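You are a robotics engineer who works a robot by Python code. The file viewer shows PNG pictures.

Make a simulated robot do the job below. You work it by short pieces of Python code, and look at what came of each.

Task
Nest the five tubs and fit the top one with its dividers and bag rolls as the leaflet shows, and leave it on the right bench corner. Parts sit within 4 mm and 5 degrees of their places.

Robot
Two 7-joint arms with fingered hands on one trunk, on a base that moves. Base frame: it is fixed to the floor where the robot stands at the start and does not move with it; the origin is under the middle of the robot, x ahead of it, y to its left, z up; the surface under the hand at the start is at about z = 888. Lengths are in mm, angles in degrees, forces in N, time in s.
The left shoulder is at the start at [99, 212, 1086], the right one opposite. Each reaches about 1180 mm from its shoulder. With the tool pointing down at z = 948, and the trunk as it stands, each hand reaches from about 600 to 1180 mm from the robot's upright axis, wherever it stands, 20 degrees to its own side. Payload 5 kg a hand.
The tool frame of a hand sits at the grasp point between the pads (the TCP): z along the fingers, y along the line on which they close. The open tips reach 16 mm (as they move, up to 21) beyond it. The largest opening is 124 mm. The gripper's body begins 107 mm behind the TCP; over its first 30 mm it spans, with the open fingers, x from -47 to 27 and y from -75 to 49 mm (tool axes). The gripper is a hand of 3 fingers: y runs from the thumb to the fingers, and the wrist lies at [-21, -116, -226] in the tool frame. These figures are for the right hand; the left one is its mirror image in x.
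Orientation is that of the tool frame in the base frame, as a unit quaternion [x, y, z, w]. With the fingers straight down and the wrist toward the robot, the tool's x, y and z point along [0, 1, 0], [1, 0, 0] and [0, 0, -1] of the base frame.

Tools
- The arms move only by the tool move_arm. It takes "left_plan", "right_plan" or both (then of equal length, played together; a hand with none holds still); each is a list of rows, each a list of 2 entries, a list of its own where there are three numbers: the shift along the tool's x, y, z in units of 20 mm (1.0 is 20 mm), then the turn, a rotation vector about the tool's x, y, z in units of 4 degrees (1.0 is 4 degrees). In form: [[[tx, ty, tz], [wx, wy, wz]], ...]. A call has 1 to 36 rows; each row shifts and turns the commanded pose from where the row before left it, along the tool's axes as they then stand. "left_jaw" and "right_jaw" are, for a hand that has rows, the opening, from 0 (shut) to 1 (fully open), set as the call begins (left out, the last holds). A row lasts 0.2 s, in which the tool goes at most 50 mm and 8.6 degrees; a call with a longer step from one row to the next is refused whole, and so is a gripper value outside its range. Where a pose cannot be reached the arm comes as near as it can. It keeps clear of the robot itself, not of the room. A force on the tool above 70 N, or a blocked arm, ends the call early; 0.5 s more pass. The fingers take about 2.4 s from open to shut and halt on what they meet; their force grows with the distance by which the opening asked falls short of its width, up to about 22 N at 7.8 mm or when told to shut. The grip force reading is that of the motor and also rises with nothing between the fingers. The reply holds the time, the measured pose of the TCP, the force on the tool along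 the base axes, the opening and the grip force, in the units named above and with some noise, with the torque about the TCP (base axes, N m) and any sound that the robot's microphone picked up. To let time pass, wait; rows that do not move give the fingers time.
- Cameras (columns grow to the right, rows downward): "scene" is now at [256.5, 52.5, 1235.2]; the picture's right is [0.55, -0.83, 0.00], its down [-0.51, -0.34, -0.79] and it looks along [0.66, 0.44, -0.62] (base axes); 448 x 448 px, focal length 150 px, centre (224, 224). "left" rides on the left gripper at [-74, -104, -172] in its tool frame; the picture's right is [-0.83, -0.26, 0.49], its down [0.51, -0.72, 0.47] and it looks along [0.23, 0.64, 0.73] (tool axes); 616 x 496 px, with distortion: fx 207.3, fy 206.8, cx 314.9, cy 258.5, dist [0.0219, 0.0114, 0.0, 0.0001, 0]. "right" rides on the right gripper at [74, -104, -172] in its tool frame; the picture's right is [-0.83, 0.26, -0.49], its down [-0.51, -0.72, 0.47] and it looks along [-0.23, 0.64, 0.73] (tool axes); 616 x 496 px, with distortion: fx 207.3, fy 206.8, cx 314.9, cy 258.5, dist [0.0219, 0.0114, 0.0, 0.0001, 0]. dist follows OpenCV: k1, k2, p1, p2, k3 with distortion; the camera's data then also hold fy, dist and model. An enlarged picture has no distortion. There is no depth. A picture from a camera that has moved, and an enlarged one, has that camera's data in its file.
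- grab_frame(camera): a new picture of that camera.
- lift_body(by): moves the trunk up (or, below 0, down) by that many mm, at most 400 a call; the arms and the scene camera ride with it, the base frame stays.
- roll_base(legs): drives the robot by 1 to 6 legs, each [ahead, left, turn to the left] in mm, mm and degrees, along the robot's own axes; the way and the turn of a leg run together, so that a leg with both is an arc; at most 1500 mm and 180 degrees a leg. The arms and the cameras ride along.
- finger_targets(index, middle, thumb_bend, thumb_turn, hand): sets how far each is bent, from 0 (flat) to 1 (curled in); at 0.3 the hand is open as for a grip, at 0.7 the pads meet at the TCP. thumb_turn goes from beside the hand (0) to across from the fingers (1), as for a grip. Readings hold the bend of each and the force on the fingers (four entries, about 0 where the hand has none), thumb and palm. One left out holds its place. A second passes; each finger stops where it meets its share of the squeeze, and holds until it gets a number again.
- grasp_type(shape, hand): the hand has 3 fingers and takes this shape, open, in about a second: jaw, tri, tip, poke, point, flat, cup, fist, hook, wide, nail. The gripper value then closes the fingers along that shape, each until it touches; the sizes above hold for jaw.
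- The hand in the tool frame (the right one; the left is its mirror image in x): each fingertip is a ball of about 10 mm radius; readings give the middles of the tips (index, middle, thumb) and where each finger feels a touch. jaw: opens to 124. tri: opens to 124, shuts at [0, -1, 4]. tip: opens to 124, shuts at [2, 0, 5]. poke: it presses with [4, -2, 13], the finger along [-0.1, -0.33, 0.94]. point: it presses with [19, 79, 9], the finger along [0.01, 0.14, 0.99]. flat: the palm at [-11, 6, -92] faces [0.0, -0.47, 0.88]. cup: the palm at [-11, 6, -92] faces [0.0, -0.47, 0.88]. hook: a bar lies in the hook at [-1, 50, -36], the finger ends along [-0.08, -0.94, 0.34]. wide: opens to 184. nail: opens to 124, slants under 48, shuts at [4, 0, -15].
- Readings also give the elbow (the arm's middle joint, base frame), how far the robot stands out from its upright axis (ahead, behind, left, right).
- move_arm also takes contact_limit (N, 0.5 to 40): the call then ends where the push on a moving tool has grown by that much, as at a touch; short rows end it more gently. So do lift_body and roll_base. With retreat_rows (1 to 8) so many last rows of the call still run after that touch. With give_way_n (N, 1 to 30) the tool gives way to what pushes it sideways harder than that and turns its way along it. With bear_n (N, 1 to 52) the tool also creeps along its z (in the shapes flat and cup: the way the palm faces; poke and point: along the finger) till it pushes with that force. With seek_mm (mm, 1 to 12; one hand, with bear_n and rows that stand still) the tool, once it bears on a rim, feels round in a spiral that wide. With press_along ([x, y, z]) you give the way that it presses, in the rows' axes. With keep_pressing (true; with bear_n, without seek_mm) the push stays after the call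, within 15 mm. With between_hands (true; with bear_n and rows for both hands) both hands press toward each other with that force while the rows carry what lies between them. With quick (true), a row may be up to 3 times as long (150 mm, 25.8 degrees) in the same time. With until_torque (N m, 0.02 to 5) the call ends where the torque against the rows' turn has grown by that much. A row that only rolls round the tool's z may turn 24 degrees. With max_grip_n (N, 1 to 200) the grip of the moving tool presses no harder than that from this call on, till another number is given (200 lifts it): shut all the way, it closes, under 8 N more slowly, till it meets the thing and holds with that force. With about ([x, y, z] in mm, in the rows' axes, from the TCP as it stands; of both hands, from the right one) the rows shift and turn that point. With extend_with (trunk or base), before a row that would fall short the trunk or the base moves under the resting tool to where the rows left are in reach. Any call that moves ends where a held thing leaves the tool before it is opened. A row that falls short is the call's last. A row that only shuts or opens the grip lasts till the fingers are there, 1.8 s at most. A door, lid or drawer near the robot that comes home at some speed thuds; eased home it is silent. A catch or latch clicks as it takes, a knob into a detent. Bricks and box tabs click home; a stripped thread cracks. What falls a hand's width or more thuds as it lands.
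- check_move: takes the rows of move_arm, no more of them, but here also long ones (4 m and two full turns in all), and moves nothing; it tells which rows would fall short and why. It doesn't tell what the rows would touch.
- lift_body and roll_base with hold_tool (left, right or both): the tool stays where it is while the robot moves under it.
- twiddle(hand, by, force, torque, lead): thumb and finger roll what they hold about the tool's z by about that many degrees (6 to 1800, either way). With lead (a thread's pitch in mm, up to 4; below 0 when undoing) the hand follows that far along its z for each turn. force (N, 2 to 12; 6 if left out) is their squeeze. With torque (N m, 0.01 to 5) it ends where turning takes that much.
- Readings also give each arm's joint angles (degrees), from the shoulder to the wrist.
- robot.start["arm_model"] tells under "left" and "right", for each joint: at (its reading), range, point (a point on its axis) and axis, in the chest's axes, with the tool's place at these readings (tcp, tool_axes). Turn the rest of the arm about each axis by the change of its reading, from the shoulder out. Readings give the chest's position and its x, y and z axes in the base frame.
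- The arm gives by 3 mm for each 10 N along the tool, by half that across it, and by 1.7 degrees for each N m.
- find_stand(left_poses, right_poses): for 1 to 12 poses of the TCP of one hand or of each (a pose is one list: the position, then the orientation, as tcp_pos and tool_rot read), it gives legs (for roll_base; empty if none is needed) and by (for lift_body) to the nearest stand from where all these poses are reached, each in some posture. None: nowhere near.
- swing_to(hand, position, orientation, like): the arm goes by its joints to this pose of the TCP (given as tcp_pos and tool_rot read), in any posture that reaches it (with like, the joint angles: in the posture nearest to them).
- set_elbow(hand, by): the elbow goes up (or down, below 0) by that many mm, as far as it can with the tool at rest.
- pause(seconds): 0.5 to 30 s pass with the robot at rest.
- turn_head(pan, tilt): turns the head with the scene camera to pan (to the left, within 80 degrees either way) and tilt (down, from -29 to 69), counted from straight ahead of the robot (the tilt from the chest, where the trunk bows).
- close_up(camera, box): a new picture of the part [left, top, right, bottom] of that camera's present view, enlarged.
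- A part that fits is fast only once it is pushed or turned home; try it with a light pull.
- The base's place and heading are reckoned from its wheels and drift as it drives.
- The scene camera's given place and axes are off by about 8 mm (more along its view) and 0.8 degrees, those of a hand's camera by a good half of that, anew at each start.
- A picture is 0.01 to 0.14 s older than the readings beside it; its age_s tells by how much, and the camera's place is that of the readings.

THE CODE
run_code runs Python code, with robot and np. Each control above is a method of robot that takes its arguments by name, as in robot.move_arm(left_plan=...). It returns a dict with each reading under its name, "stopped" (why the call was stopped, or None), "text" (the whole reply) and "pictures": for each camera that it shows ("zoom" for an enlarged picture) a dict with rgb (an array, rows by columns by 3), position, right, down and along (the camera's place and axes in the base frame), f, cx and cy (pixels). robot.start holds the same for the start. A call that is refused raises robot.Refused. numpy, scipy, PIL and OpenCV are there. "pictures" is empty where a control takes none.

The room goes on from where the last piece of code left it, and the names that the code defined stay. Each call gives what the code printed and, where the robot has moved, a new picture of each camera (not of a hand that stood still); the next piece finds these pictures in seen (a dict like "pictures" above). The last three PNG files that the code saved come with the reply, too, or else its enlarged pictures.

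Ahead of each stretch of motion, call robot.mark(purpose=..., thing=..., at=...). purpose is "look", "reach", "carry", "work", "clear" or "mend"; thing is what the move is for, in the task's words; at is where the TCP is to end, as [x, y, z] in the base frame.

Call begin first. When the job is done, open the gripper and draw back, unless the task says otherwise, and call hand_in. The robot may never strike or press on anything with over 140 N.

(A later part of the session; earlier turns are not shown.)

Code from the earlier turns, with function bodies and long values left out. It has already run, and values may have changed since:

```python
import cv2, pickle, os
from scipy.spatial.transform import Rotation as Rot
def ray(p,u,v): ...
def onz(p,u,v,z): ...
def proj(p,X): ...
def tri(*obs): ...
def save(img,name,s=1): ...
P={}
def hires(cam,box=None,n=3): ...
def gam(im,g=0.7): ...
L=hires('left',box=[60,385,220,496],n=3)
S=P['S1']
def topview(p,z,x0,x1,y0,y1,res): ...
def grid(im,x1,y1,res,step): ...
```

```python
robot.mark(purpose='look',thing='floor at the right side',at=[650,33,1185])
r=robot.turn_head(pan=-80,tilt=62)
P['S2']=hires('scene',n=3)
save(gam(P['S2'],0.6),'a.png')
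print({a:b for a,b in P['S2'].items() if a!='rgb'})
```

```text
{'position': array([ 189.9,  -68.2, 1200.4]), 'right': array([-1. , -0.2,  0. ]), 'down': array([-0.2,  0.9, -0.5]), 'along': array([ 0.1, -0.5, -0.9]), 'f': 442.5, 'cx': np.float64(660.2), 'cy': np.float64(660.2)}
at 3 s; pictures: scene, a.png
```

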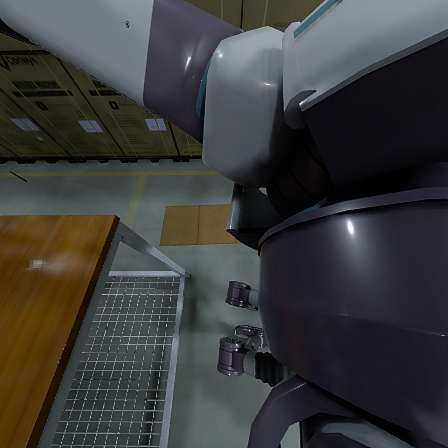

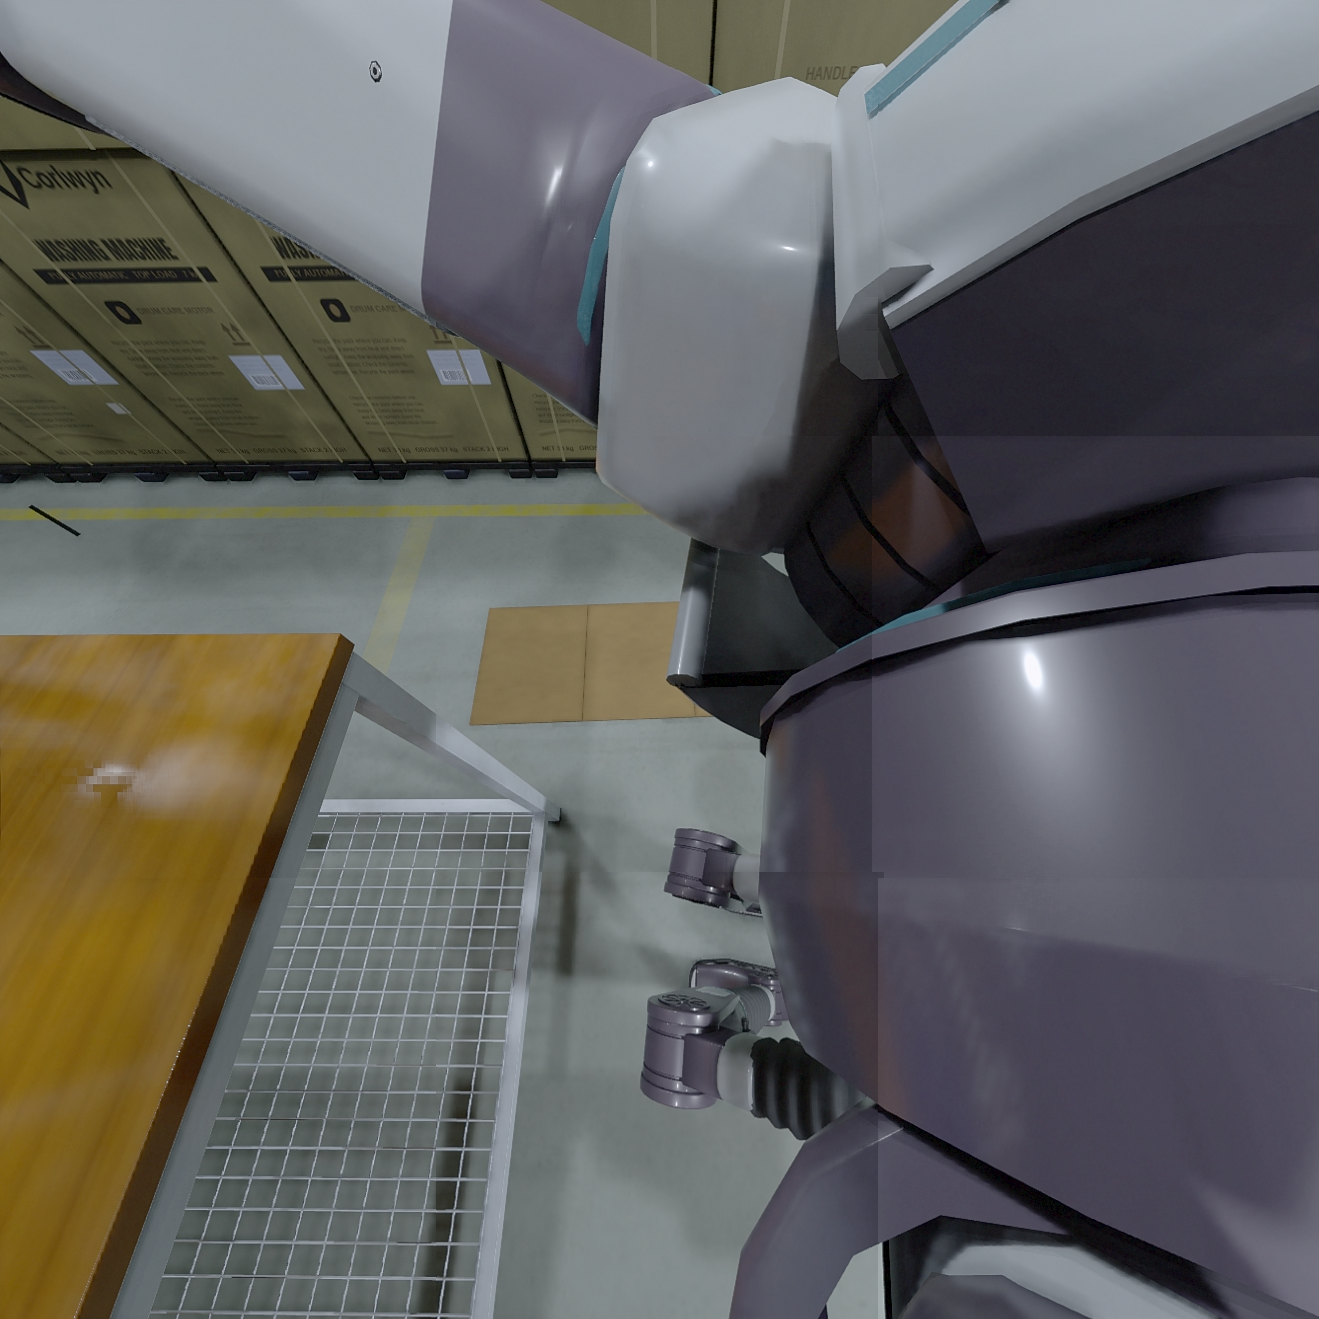

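```python
print(tri((P['S1'],952,1238),(P['S2'],683,680)))
print(tri((P['S1'],605,1160),(P['S2'],558,820)))
print(tri((P['S1'],558,851),(P['S2'],340,633),(P['S0'],1282,1066)))
print(tri((P['S0'],568,1210),(P['S2'],648,998)))
for z in [400,600,700,800,900]: print(z,onz(P['S2'],683,680,z),onz(P['S1'],952,1238,z),onz(P['S2'],885,1245,z))
a=hires('scene',box=[200,160,300,260],n=1)
b=hires('scene',box=[280,370,358,448],n=1)
save(np.hstack([gam(a,0.5)[:440,:440],gam(b,0.5)[:440,:440]]),'a.png',1.5)
```

```text
(array([ 193.5, -152. , 1030.7]), [2.4, 2.4])
(array([ 509.4, -210.4, -125.5]), [4.6, 4.6])
(array([ 506.4, -225.4,  870.7]), [7.2, 6.3, 10.8])
(array([ 161.7,  249.9, -611.6]), [24.5, 24.5])
400 [ 211.1 -451.9  400. ] [  49.2 -380.7  400. ] [-140.6  249.8  400. ]
600 [ 205.8 -356.   600. ] [  94.6 -308.9  600. ] [-58.  170.3 600. ]
700 [ 203.1 -308.1  700. ] [ 117.3 -273.1  700. ] [-16.7 130.6 700. ]
800 [ 200.5 -260.1  800. ] [ 139.9 -237.2  800. ] [ 24.6  90.9 800. ]
900 [ 197.8 -212.2  900. ] [ 162.6 -201.3  900. ] [ 65.9  51.1 900. ]
at 3 s; pictures: a.png
```

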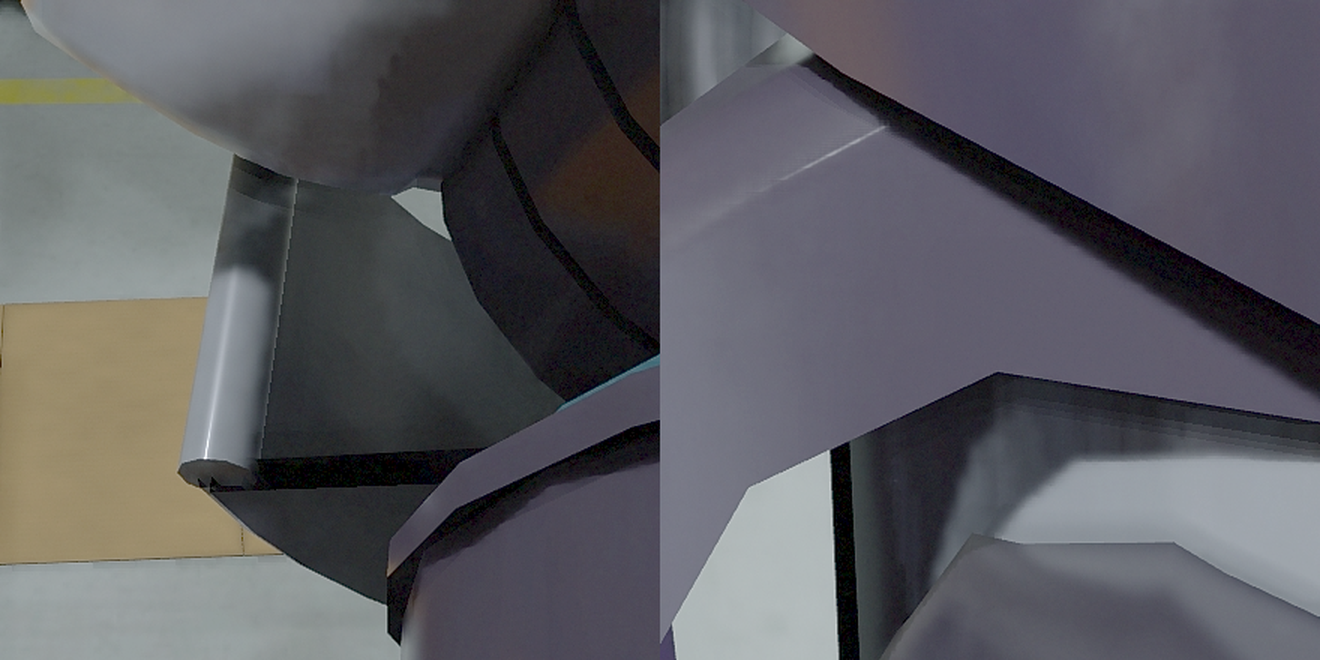

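```python
from scipy.optimize import least_squares
CAM={'S0':'scene','S1':'scene','S2':'scene','L0':'left','R0':'right'}
def Rc(p):
    R=np.stack([p['right'],p['down'],p['along']],1).astype(float)
    U,_,V=np.linalg.svd(R); return U@V
def segs(p,minlen=60):
    g=cv2.cvtColor(gam(p['rgb']),cv2.COLOR_RGB2GRAY)
    l=cv2.createLineSegmentDetector(0).detect(g)[0].reshape(-1,4)
    ln=np.hypot(l[:,2]-l[:,0],l[:,3]-l[:,1])
    ax=(np.abs(l[:,2]-l[:,0])<0.3)|(np.abs(l[:,3]-l[:,1])<0.3)
    k=(ln>minlen)&~ax
    return l[k],ln[k]
def manh(p,yaw0=10.,show=None,minlen=60):
    l,ln=segs(p,minlen)
    a=np.stack([(l[:,0]-p['cx'])/p['f'],(l[:,1]-p['cy'])/p['f'],np.ones(len(l))],1)
    b=np.stack([(l[:,2]-p['cx'])/p['f'],(l[:,3]-p['cy'])/p['f'],np.ones(len(l))],1)
    n=np.cross(a,b); n/=np.linalg.norm(n,axis=1)[:,None]
    w=np.zeros(3); R0=Rc(p); B=Rot.from_euler('z',yaw0,degrees=True).as_matrix()
    for th in [2.0,1.2,0.7,0.4,0.3]:
        D=(n@(R0@Rot.from_rotvec(w).as_matrix()).T)@B
        ax=np.abs(D).argmin(1); e=np.abs(D).min(1); k=e<np.radians(th)
        fun=lambda w:((n[k]@(R0@Rot.from_rotvec(w).as_matrix()).T)@B)[np.arange(k.sum()),ax[k]]*ln[k]/100*57.3
        s=least_squares(fun,w,loss='soft_l1',f_scale=0.1); w=s.x
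    if show:
        im=gam(p['rgb']).copy()
        for q,a_,kk in zip(l,ax,k):
            if kk: cv2.line(im,(int(q[0]),int(q[1])),(int(q[2]),int(q[3])),[(255,0,0),(0,255,0),(0,255,255)][a_],2)
        save(im,show,0.6)
    return np.degrees(w),np.degrees(R0@w),[int((k&(ax==i)).sum()) for i in range(3)],np.std(s.fun)
np.set_printoptions(precision=2)
for k in ['S0','S1','S2','L0','R0']:
    print(k,manh(P[k],show={'S0':'a.png','L0':'b.png','R0':'c.png'}.get(k)))
```

```text
S0 (array([-0.73, -0.81,  0.4 ]), array([0.27, 1.06, 0.39]), [17, 52, 49], np.float64(0.17171802902907185))
S1 (array([-0.81, -0.8 ,  0.52]), array([ 1.16, -0.13,  0.43]), [38, 14, 65], np.float64(0.17203812232356389))
S2 (array([-0.75, -0.63,  0.27]), array([ 0.85, -0.54,  0.06]), [18, 8, 22], np.float64(0.21401764102606072))
L0 (array([-0.03, -0.43, -0.75]), array([-0.16, -0.37,  0.77]), [5, 159, 26], np.float64(0.1837470350653648))
R0 (array([ 0.24,  0.06, -0.81]), array([-0.5 , -0.04,  0.68]), [22, 30, 43], np.float64(0.17996587786666352))
at 3 s; pictures: a.png, b.png, c.png
```

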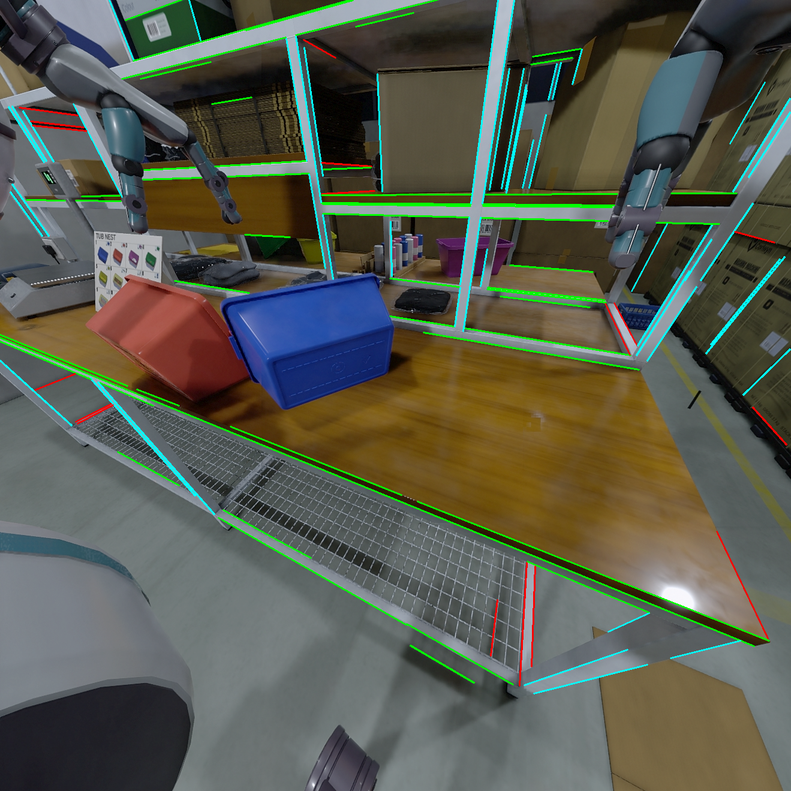

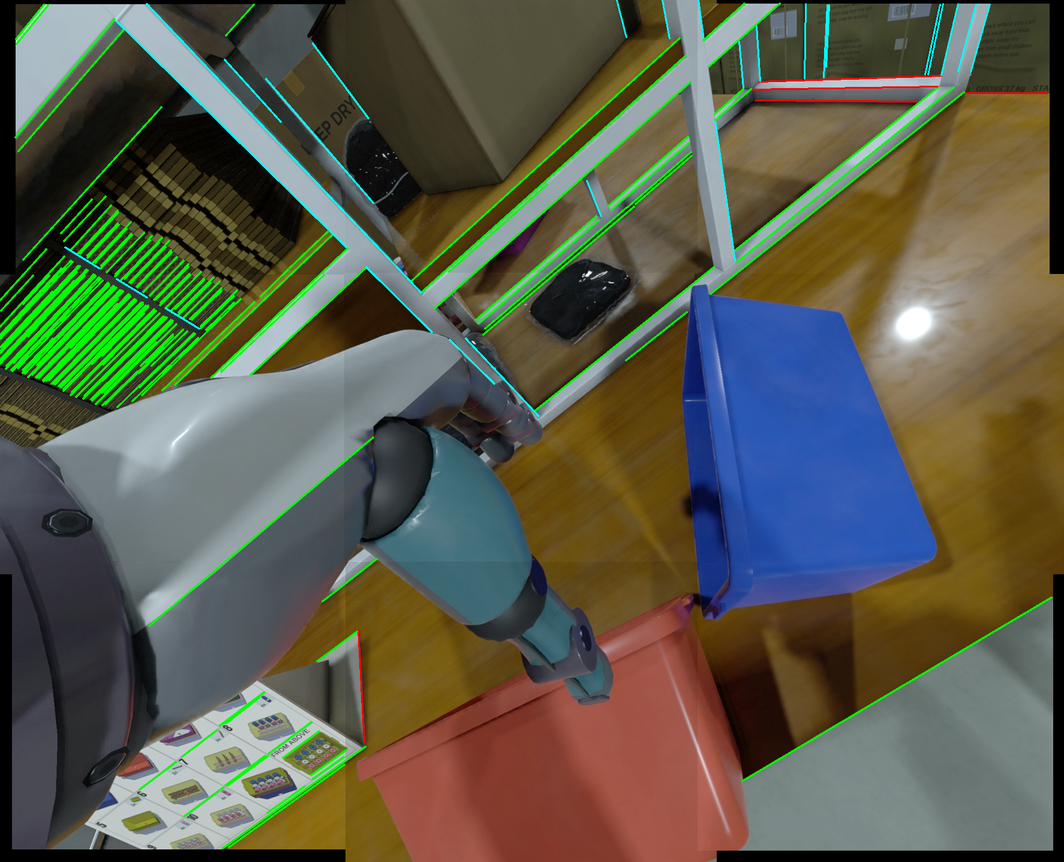

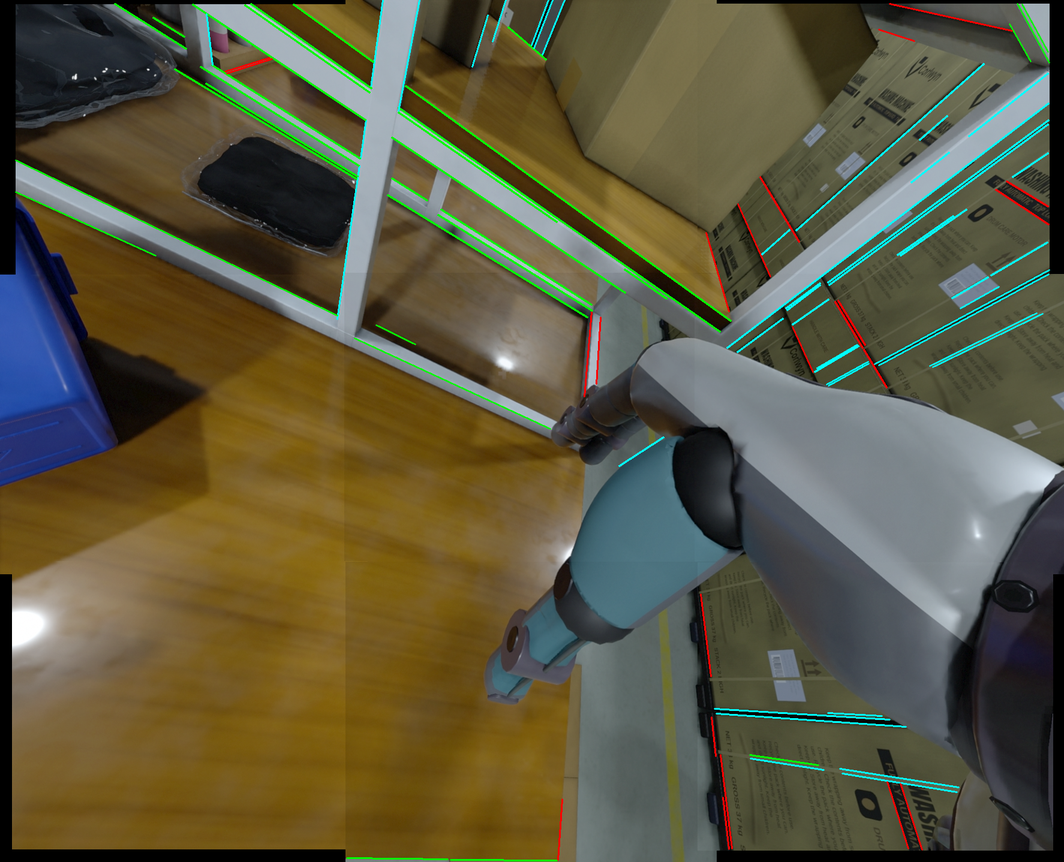

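```python
import time
CAL={'scene':np.array([-0.77,-0.8,0.4,0,0,0.]),'left':np.zeros(6),'right':np.zeros(6)}
def camof(k): return CAM.get(k) or {'S':'scene','L':'left','R':'right'}[k[0].upper()]
STAND={}   # key -> stand id
BASEC={0:np.zeros(3)}  # stand id -> (dx,dy,dyaw) about pivot
PIV={0:np.zeros(2)}
def fixp(p,c,b=None,piv=None):
    R=Rc(p); R2=R@Rot.from_rotvec(np.radians(c[:3])).as_matrix(); o=np.array(p['position'],float)+R@c[3:6]
    if b is not None:
        B=Rot.from_euler('z',b[2],degrees=True).as_matrix(); pv=np.r_[piv,0]
        R2=B@R2; o=B@(o-pv)+pv+np.r_[b[:2],0]
    q=dict(p); q.update(position=o,right=R2[:,0],down=R2[:,1],along=R2[:,2]); return q
def C(k): return fixp(P[k],CAL[camof(k)])
def crops(items,name,half=40,s=4,cols=4,g=0.7):
    # items: (key,u,v,label)
    T=[]
    for k,u,v,lab in items:
        im=P[k]['rgb']; u,v=int(round(u)),int(round(v))
        M=np.array([[s,0,-(u-half)*s],[0,s,-(v-half)*s]],float)
        t=gam(cv2.warpAffine(im,M,(2*half*s,2*half*s),flags=cv2.INTER_CUBIC),g).copy()
        st=10 if half<=50 else 20 if half<=100 else 50
        for a in range((u-half)//st*st+st,u+half,st):
            x=(a-u+half)*s; cv2.line(t,(x,0),(x,6),(0,255,0),1)
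            if a%(2*st)==0: cv2.putText(t,str(a),(x-12,18),0,0.38,(0,255,0),1)
        for a in range((v-half)//st*st+st,v+half,st):
            y=(a-v+half)*s; cv2.line(t,(0,y),(6,y),(0,255,0),1)
            if a%(2*st)==0: cv2.putText(t,str(a),(7,y+4),0,0.38,(0,255,0),1)
        cv2.drawMarker(t,(half*s,half*s),(255,0,255),0,9,1)
        cv2.putText(t,f'{k} {lab} {u},{v}',(4,2*half*s-6),0,0.45,(255,255,0),1)
        T.append(t)
    while len(T)%cols: T.append(np.zeros_like(T[0]))
    save(np.vstack([np.hstack(T[i:i+cols]) for i in range(0,len(T),cols)]),name)
it=[('S0',1282,1066,'corner'),('S1',558,851,'corner'),('S2',340,633,'corner'),('S0',989,1045,'card2'),
('S1',580,953,'card2'),('S2',471,724,'card2'),('S1',653,838,'card1'),('S2',490,609,'card1'),
('R0',968,1109,'card1'),('S0',776,550,'post'),('L0',1225,430,'post'),('R0',603,548,'post'),
('S0',1057,598,'postR'),('L0',1570,140,'postR'),('S1',262,688,'postR'),('R0',660,232,'post2')]
crops(it,'a.png')
it=[('S0',803,362,'post2'),('L0',1148,138,'post2'),('S0',785,362,'post3'),('R0',610,200,'post3'),
('S0',1149,680,'pen'),('S1',437,668,'pen'),('S2',79,534,'pen'),('S0',1008,503,'inn'),
('L0',1255,168,'inn'),('R0',978,530,'inn'),('S1',163,637,'inn'),('S0',633,120,'box'),
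('S0',232,375,'lthumb'),('S0',393,362,'lfing'),('S0',1040,425,'rthumb'),('L0',985,1140,'th')]
crops(it,'b.png')
```

```text
at 3 s; pictures: a.png, b.png
```

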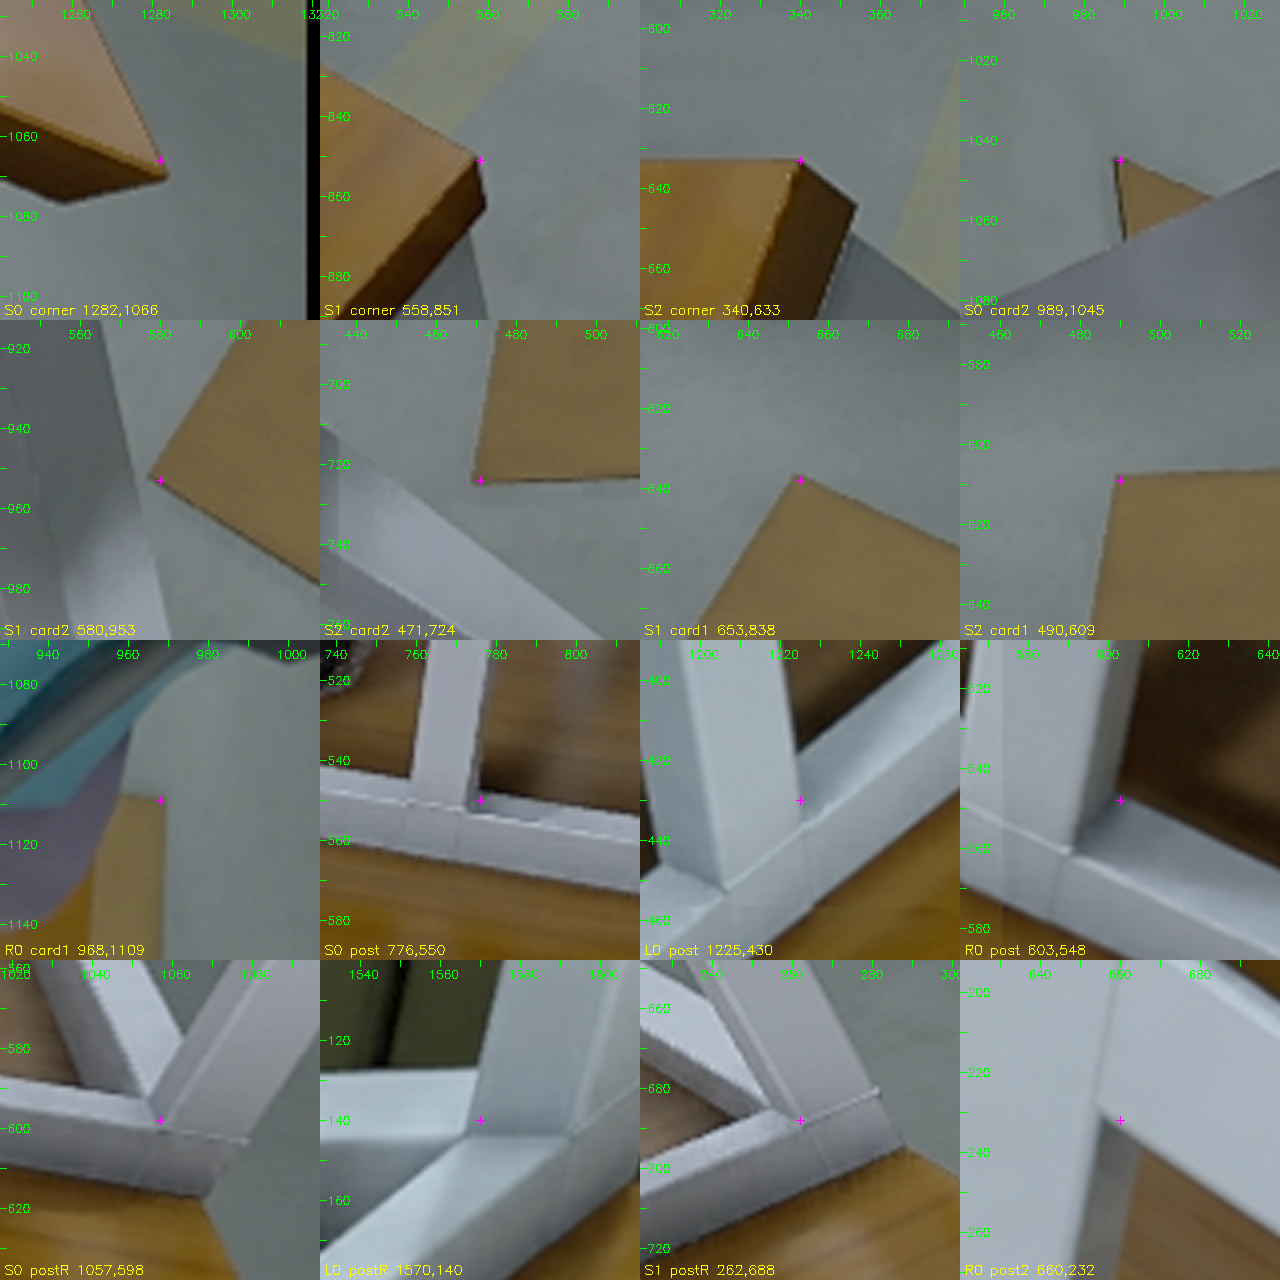

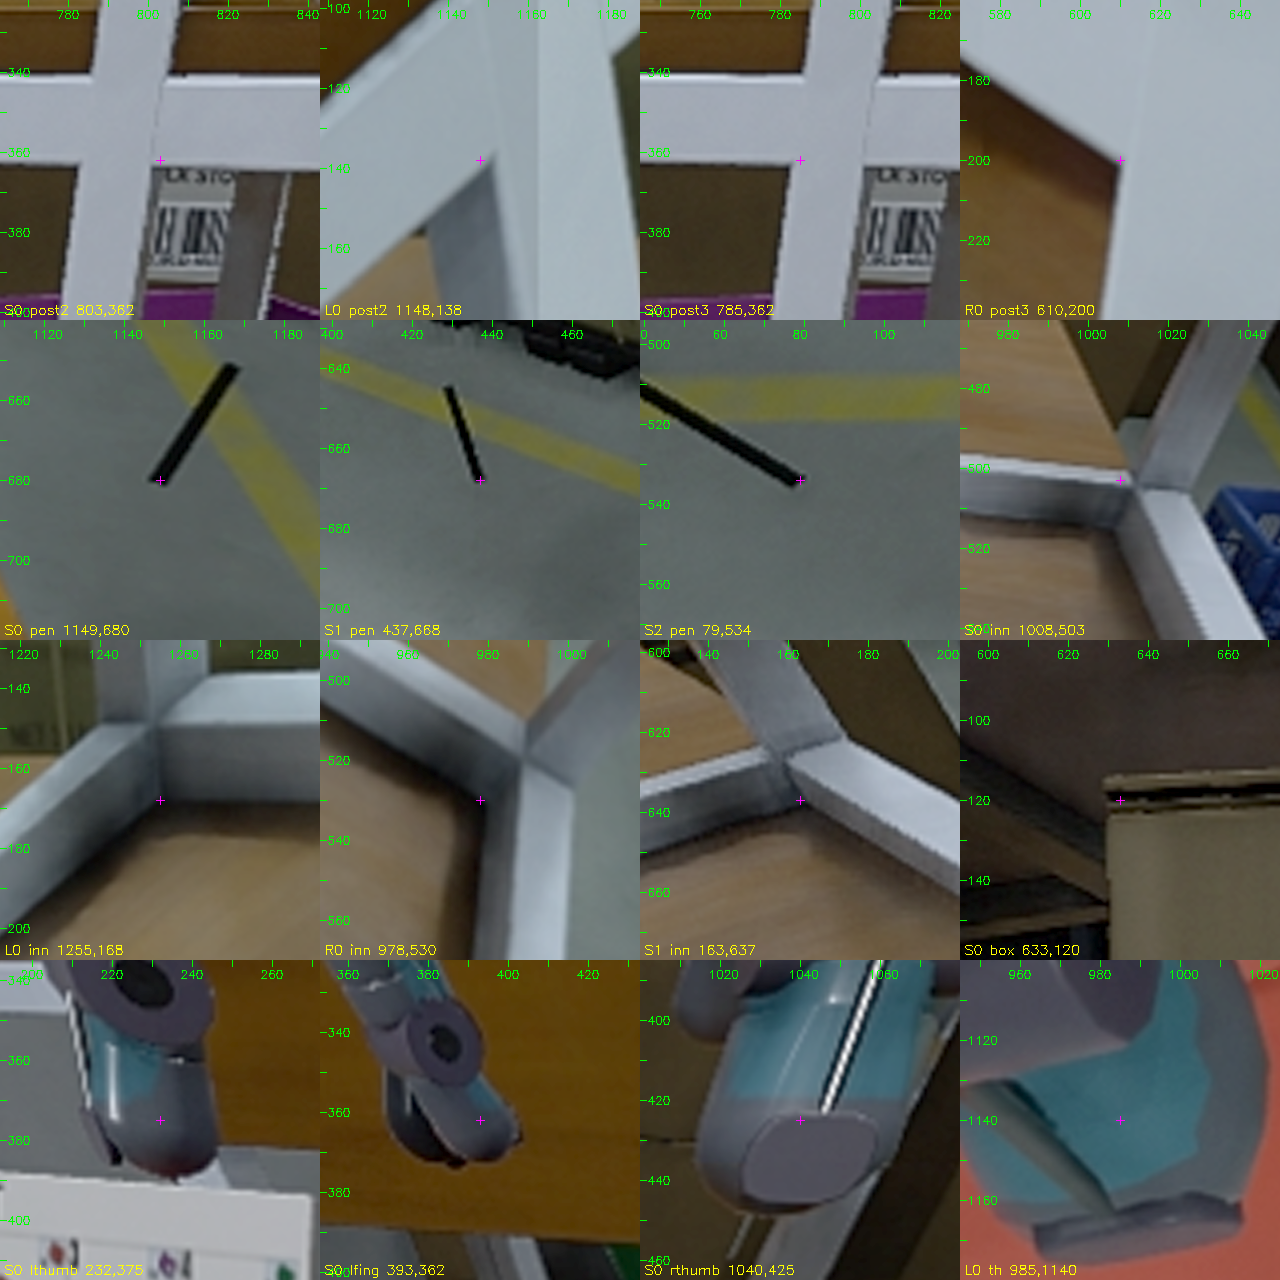

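```python
def toolR(q): return Rot.from_quat(q).as_matrix()
st=robot.start
def tipw(r,h,i): return np.array(r[h+'_tcp_pos'])+toolR(r[h+'_tool_rot'])@np.array(r[h+'_fingertips'][i])
PTS={
'corner':({'S0':(1283.5,1069.5),'S1':(557.2,851.5),'S2':(340,633)},887,2),
'card2':({'S0':(987.5,1044.5),'S1':(577,952),'S2':(469,724.7)},3,3),
'card1':({'S1':(651.5,836.7),'S2':(488.3,607.3),'R0':(969,1108)},3,3),
'post':({'S0':(773,552),'L0':(1226,434),'R0':(591,560.5)},None,0),
'postL':({'S0':(758,551),'L0':(1206.5,452),'R0':(565,551)},None,0),
'postR':({'S0':(1058,600.5),'L0':(1592,143.5),'S1':(263,688.5)},None,0),
'postR2':({'S0':(1079,603),'S1':(281.5,681)},None,0),
'postR3':({'S0':(1068,617),'S1':(288,694.5)},888,2),
'post2':({'S0':(801.5,363),'R0':(654,229)},None,0),
'post3':({'S0':(783.5,363),'R0':(610,201),'L0':(1151,137)},None,0),
'pen':({'S0':(1148,680.5),'S1':(436.7,668),'S2':(78,534.5)},1,3),
'inn':({'S0':(1012,505),'L0':(1253,149.5),'R0':(988.5,520),'S1':(160,627)},None,0),
}
KNOWN=[('S0',(234,376.5),tipw(st,'left',2)),('S0',(393,362.5),tipw(st,'left',0)),('S0',(1036,429),tipw(st,'right',2))]
# bench edges at z=888 (top) : two pixel points each
def linesfor(p,w,yaw,th=0.35,minlen=60):
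    l,ln=segs(p,minlen)
    a=np.stack([(l[:,0]-p['cx'])/p['f'],(l[:,1]-p['cy'])/p['f'],np.ones(len(l))],1)
    b=np.stack([(l[:,2]-p['cx'])/p['f'],(l[:,3]-p['cy'])/p['f'],np.ones(len(l))],1)
    n=np.cross(a,b); n/=np.linalg.norm(n,axis=1)[:,None]
    B=Rot.from_euler('z',yaw,degrees=True).as_matrix()
    D=(n@(Rc(p)@Rot.from_rotvec(np.radians(w)).as_matrix()).T)@B
    ax=np.abs(D).argmin(1); k=np.abs(D).min(1)<np.radians(th)
    wt=np.minimum(ln[k],300)/100
    for i in range(3):
        m=ax[k]==i
        if m.sum()>25: wt[m]*=np.sqrt(25/m.sum())
    return n[k],ax[k],wt,l[k]
LN={k:linesfor(P[k],manh(P[k])[0],10) for k in ['S0','S1','S2','L0','R0']}
for k in ['L0','R0','S0']:
    n,ax,wt,l=LN[k]; p=P[k]
    for q,a_ in zip(l,ax):
        if a_<2 and np.hypot(q[2]-q[0],q[3]-q[1])>90:
            X=onz(p,q[0],q[1],888); c,s=np.cos(np.radians(9.5)),np.sin(np.radians(9.5))
            u=c*(X[0]-500)+s*(X[1]+220); v=-s*(X[0]-500)+c*(X[1]+220)
            if (a_==1 and abs(u)<25) or (a_==0 and abs(v)<25): print(k,a_,q,round(u),round(v))
```

```text
L0 0 [1569.38  126.93 1265.61  136.48] 548 -21
L0 1 [1753.68  996.55 1238.36 1302.67] -15 571
L0 0 [1254.35  149.09 1563.17  144.9 ] 918 5
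L0 0 [1746.88  155.14 1609.38  155.71] 388 17
R0 0 [986.49 520.49 974.67 661.17] 928 23
R0 0 [ 994.91  640.65 1001.1   529.33] 687 -3
R0 1 [ 746.87 1433.86  578.11 1431.9 ] -12 132
R0 1 [ 928.12 1435.94  751.86 1434.09] -12 16
R0 0 [ 937.2  1333.15  930.27 1434.44] 34 14
S0 1 [ 696.61  836.29 1282.23 1068.47] 3 364
S0 1 [1257.33 1077.01    0.02  563.35] -5 16
S0 1 [164.03 637.71 255.94 676.13] -22 1129
S0 1 [  0.16 569.24 151.39 632.55] -25 1638
S0 1 [384.19 711.08 669.82 825.77] 1 733
S0 0 [1009.68  506.68 1050.48  591.3 ] 1061 -5
S0 1 [1082.64 1021.78  879.01  936.51] -16 101
S0 1 [  0.49 558.47 212.96 643.54] -6 1701
S0 0 [1280.43 1064.47 1195.71  886.84] 8 1
at 3 s; pictures: none, as the robot has not moved
```

```python
EDG=[('L0','u',(1753.68,996.55)),('L0','u',(1238.36,1302.67)),('L0','v',(1746.88,155.14)),('L0','v',(1609.38,155.71)),
('R0','u',(928.12,1435.94)),('R0','u',(578.11,1431.9)),('R0','v',(937.2,1333.15)),('R0','v',(930.27,1434.44)),
('S0','u',(696.61,836.29)),('S0','u',(1282.23,1068.47)),('S0','u',(384.19,711.08)),('S0','v',(1280.43,1064.47)),('S0','v',(1195.71,886.84))]
cams=['scene','left','right']
def BA0():
    names=list(PTS)
    X0=np.array([tri(*[(C(k),*uv) for k,uv in PTS[n][0].items()])[0] if PTS[n][1] is None else onz(C(list(PTS[n][0])[0]),*list(PTS[n][0].values())[0],PTS[n][1]) for n in names])
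    x0=np.r_[np.concatenate([CAL[c] for c in cams]),9.5,500,-220,X0.ravel()]
    def fun(x,verb=False):
        cal={c:x[6*i:6*i+6] for i,c in enumerate(cams)}; yaw=x[18]; O=x[19:21]; X=x[21:].reshape(-1,3)
        Q={k:fixp(P[k],cal[camof(k)]) for k in LN}
        r=[]
        for n,Xi in zip(names,X):
            for k,uv in PTS[n][0].items():
                e=proj(Q[k],Xi)[0]-uv; r+=list(e/1.0)
                if verb: print(n,k,e)
            if PTS[n][1] is not None: r.append((Xi[2]-PTS[n][1])/PTS[n][2])
        for k,uv,Xk in KNOWN:
            e=proj(Q[k],Xk)[0]-uv; r+=list(e/1.5)
            if verb: print('tip',e)
        B=Rot.from_euler('z',yaw,degrees=True).as_matrix()
        for k,(n,ax,wt,_) in LN.items():
            r+=list(((n@Rc(Q[k]).T)@B)[np.arange(len(n)),ax]*57.3*wt/0.25)
        for k,a,uv in EDG:
            d=B.T@(onz(Q[k],*uv,887)-np.r_[O,0]); e=d[0] if a=='u' else d[1]; r.append(e/1.5)
            if verb: print('edge',k,a,round(e,1))
        r+=list((X[0,:2]-O)/1.0)
        for c in cams:
            s=1 if c=='scene' else 0.6
            r+=list(cal[c][:3]/(0.6*s))+list(cal[c][3:]/(np.array([5,5,9])*s))
        return np.array(r)
    s=least_squares(fun,x0,loss='soft_l1',x_scale='jac')
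    fun(s.x,True)
    sd=np.sqrt(np.diag(np.linalg.inv(s.jac.T@s.jac)))
    for i,c in enumerate(cams): CAL[c]=s.x[6*i:6*i+6]; print(c,CAL[c],sd[6*i:6*i+6])
    print(s.x[18:21],sd[18:21])
    return s.x[18:21],dict(zip(names,s.x[21:].reshape(-1,3)))
BEN,LM=BA0()
def toB(X):
    B=Rot.from_euler('z',BEN[0],degrees=True).as_matrix(); return (np.array(X,float)-np.r_[BEN[1:],0])@B
def frB(X):
    B=Rot.from_euler('z',BEN[0],degrees=True).as_matrix(); return np.array(X,float)@B.T+np.r_[BEN[1:],0]
for n,X in LM.items(): print(n,X,toB(X))
```

```text
corner S0 [-0.41  0.03]
corner S1 [ 0.06 -1.24]
corner S2 [ 0.52 -0.52]
card2 S0 [-0.08 -0.44]
card2 S1 [ 0.35 -0.06]
card2 S2 [ 0.44 -0.04]
card1 S1 [-0.23 -0.36]
card1 S2 [0.22 0.63]
card1 R0 [0.22 0.09]
post S0 [-0.11 -0.06]
post L0 [0.2  0.22]
post R0 [ 0.13 -0.2 ]
postL S0 [1.93 0.86]
postL L0 [0.4  0.24]
postL R0 [-0.28 -0.97]
postR S0 [-0.27  0.11]
postR L0 [-0.12 -0.44]
postR S1 [0.19 0.45]
postR2 S0 [-0.07  0.48]
postR2 S1 [-0.18 -0.46]
postR3 S0 [-0.26  0.34]
postR3 S1 [ 0.03 -0.47]
post2 S0 [-0.06 -0.03]
post2 R0 [0.02 0.01]
post3 S0 [-0.07  0.03]
post3 R0 [-0.15  0.29]
post3 L0 [-0.32 -0.34]
pen S0 [0.01 0.05]
pen S1 [0.23 0.2 ]
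pen S2 [-0.16 -0.  ]
inn S0 [0.24 0.87]
inn L0 [-0.25 -0.03]
inn R0 [0.67 0.41]
inn S1 [-0.81  0.05]
tip [-4.63  0.3 ]
tip [-1.    1.25]
tip [ 3.2  -0.82]
edge L0 u -0.5
edge L0 u -0.2
edge L0 v -0.5
edge L0 v -0.4
edge R0 u -0.2
edge R0 u -0.0
edge R0 v -0.2
edge R0 v -0.2
edge S0 u -0.1
edge S0 u 0.6
edge S0 u 0.7
edge S0 v 0.2
edge S0 v 0.0
scene [-0.77 -0.35  0.79 -4.74 -0.72 -0.39] [0.03 0.06 0.05 0.7  0.62 0.48]
left [ 0.26 -0.14 -0.33 -4.72 -1.46  4.48] [0.06 0.07 0.07 2.97 1.51 1.31]
right [-0.05  0.34 -0.39 -1.44 -6.75  2.1 ] [0.06 0.06 0.06 1.09 1.59 1.12]
[   9.44  491.91 -210.7 ] [0.08 1.04 1.04]
corner [ 491.73 -210.21  887.53] [ -0.09   0.52 887.53]
card2 [ 812.48 -385.      3.24] [ 287.66 -224.49    3.24]
card1 [ 894.35 -775.47    2.95] [ 304.42 -623.1     2.95]
post [925.84 282.4  913.73] [508.89 415.3  913.73]
postL [924.05 304.07 909.26] [510.69 436.97 909.26]
postR [ 992.15 -105.53  910.76] [510.72  21.74 910.76]
postR2 [ 990.16 -127.19  914.26] [505.2    0.7  914.26]
postR3 [ 996.86 -127.05  888.26] [511.83  -0.26 888.26]
post2 [ 926.73  283.76 1174.85] [ 510.    416.49 1174.85]
post3 [ 922.33  306.31 1174.36] [ 509.35  439.46 1174.36]
pen [2493.5  -848.84    0.96] [1869.9  -957.62    0.96]
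inn [1389.18  -40.52  908.81] [913.04  20.79 908.81]
at 3 s; pictures: none, as the robot has not moved
```

```python
robot.mark(purpose='look',thing='blue and red tubs',at=[650,33,1185])
r=robot.turn_head(pan=55,tilt=30)
P['S3']=hires('scene',n=3)
save(gam(P['S3']),'a.png')
P['S3z']=hires('scene',box=[110,150,330,300],n=3)
save(gam(P['S3z']),'b.png')
print(P['S3z']['rgb'].shape,P['S3z']['f'])
```

```text
(1050, 1325, 3) 896.8
at 6 s; pictures: scene, a.png, b.png
```

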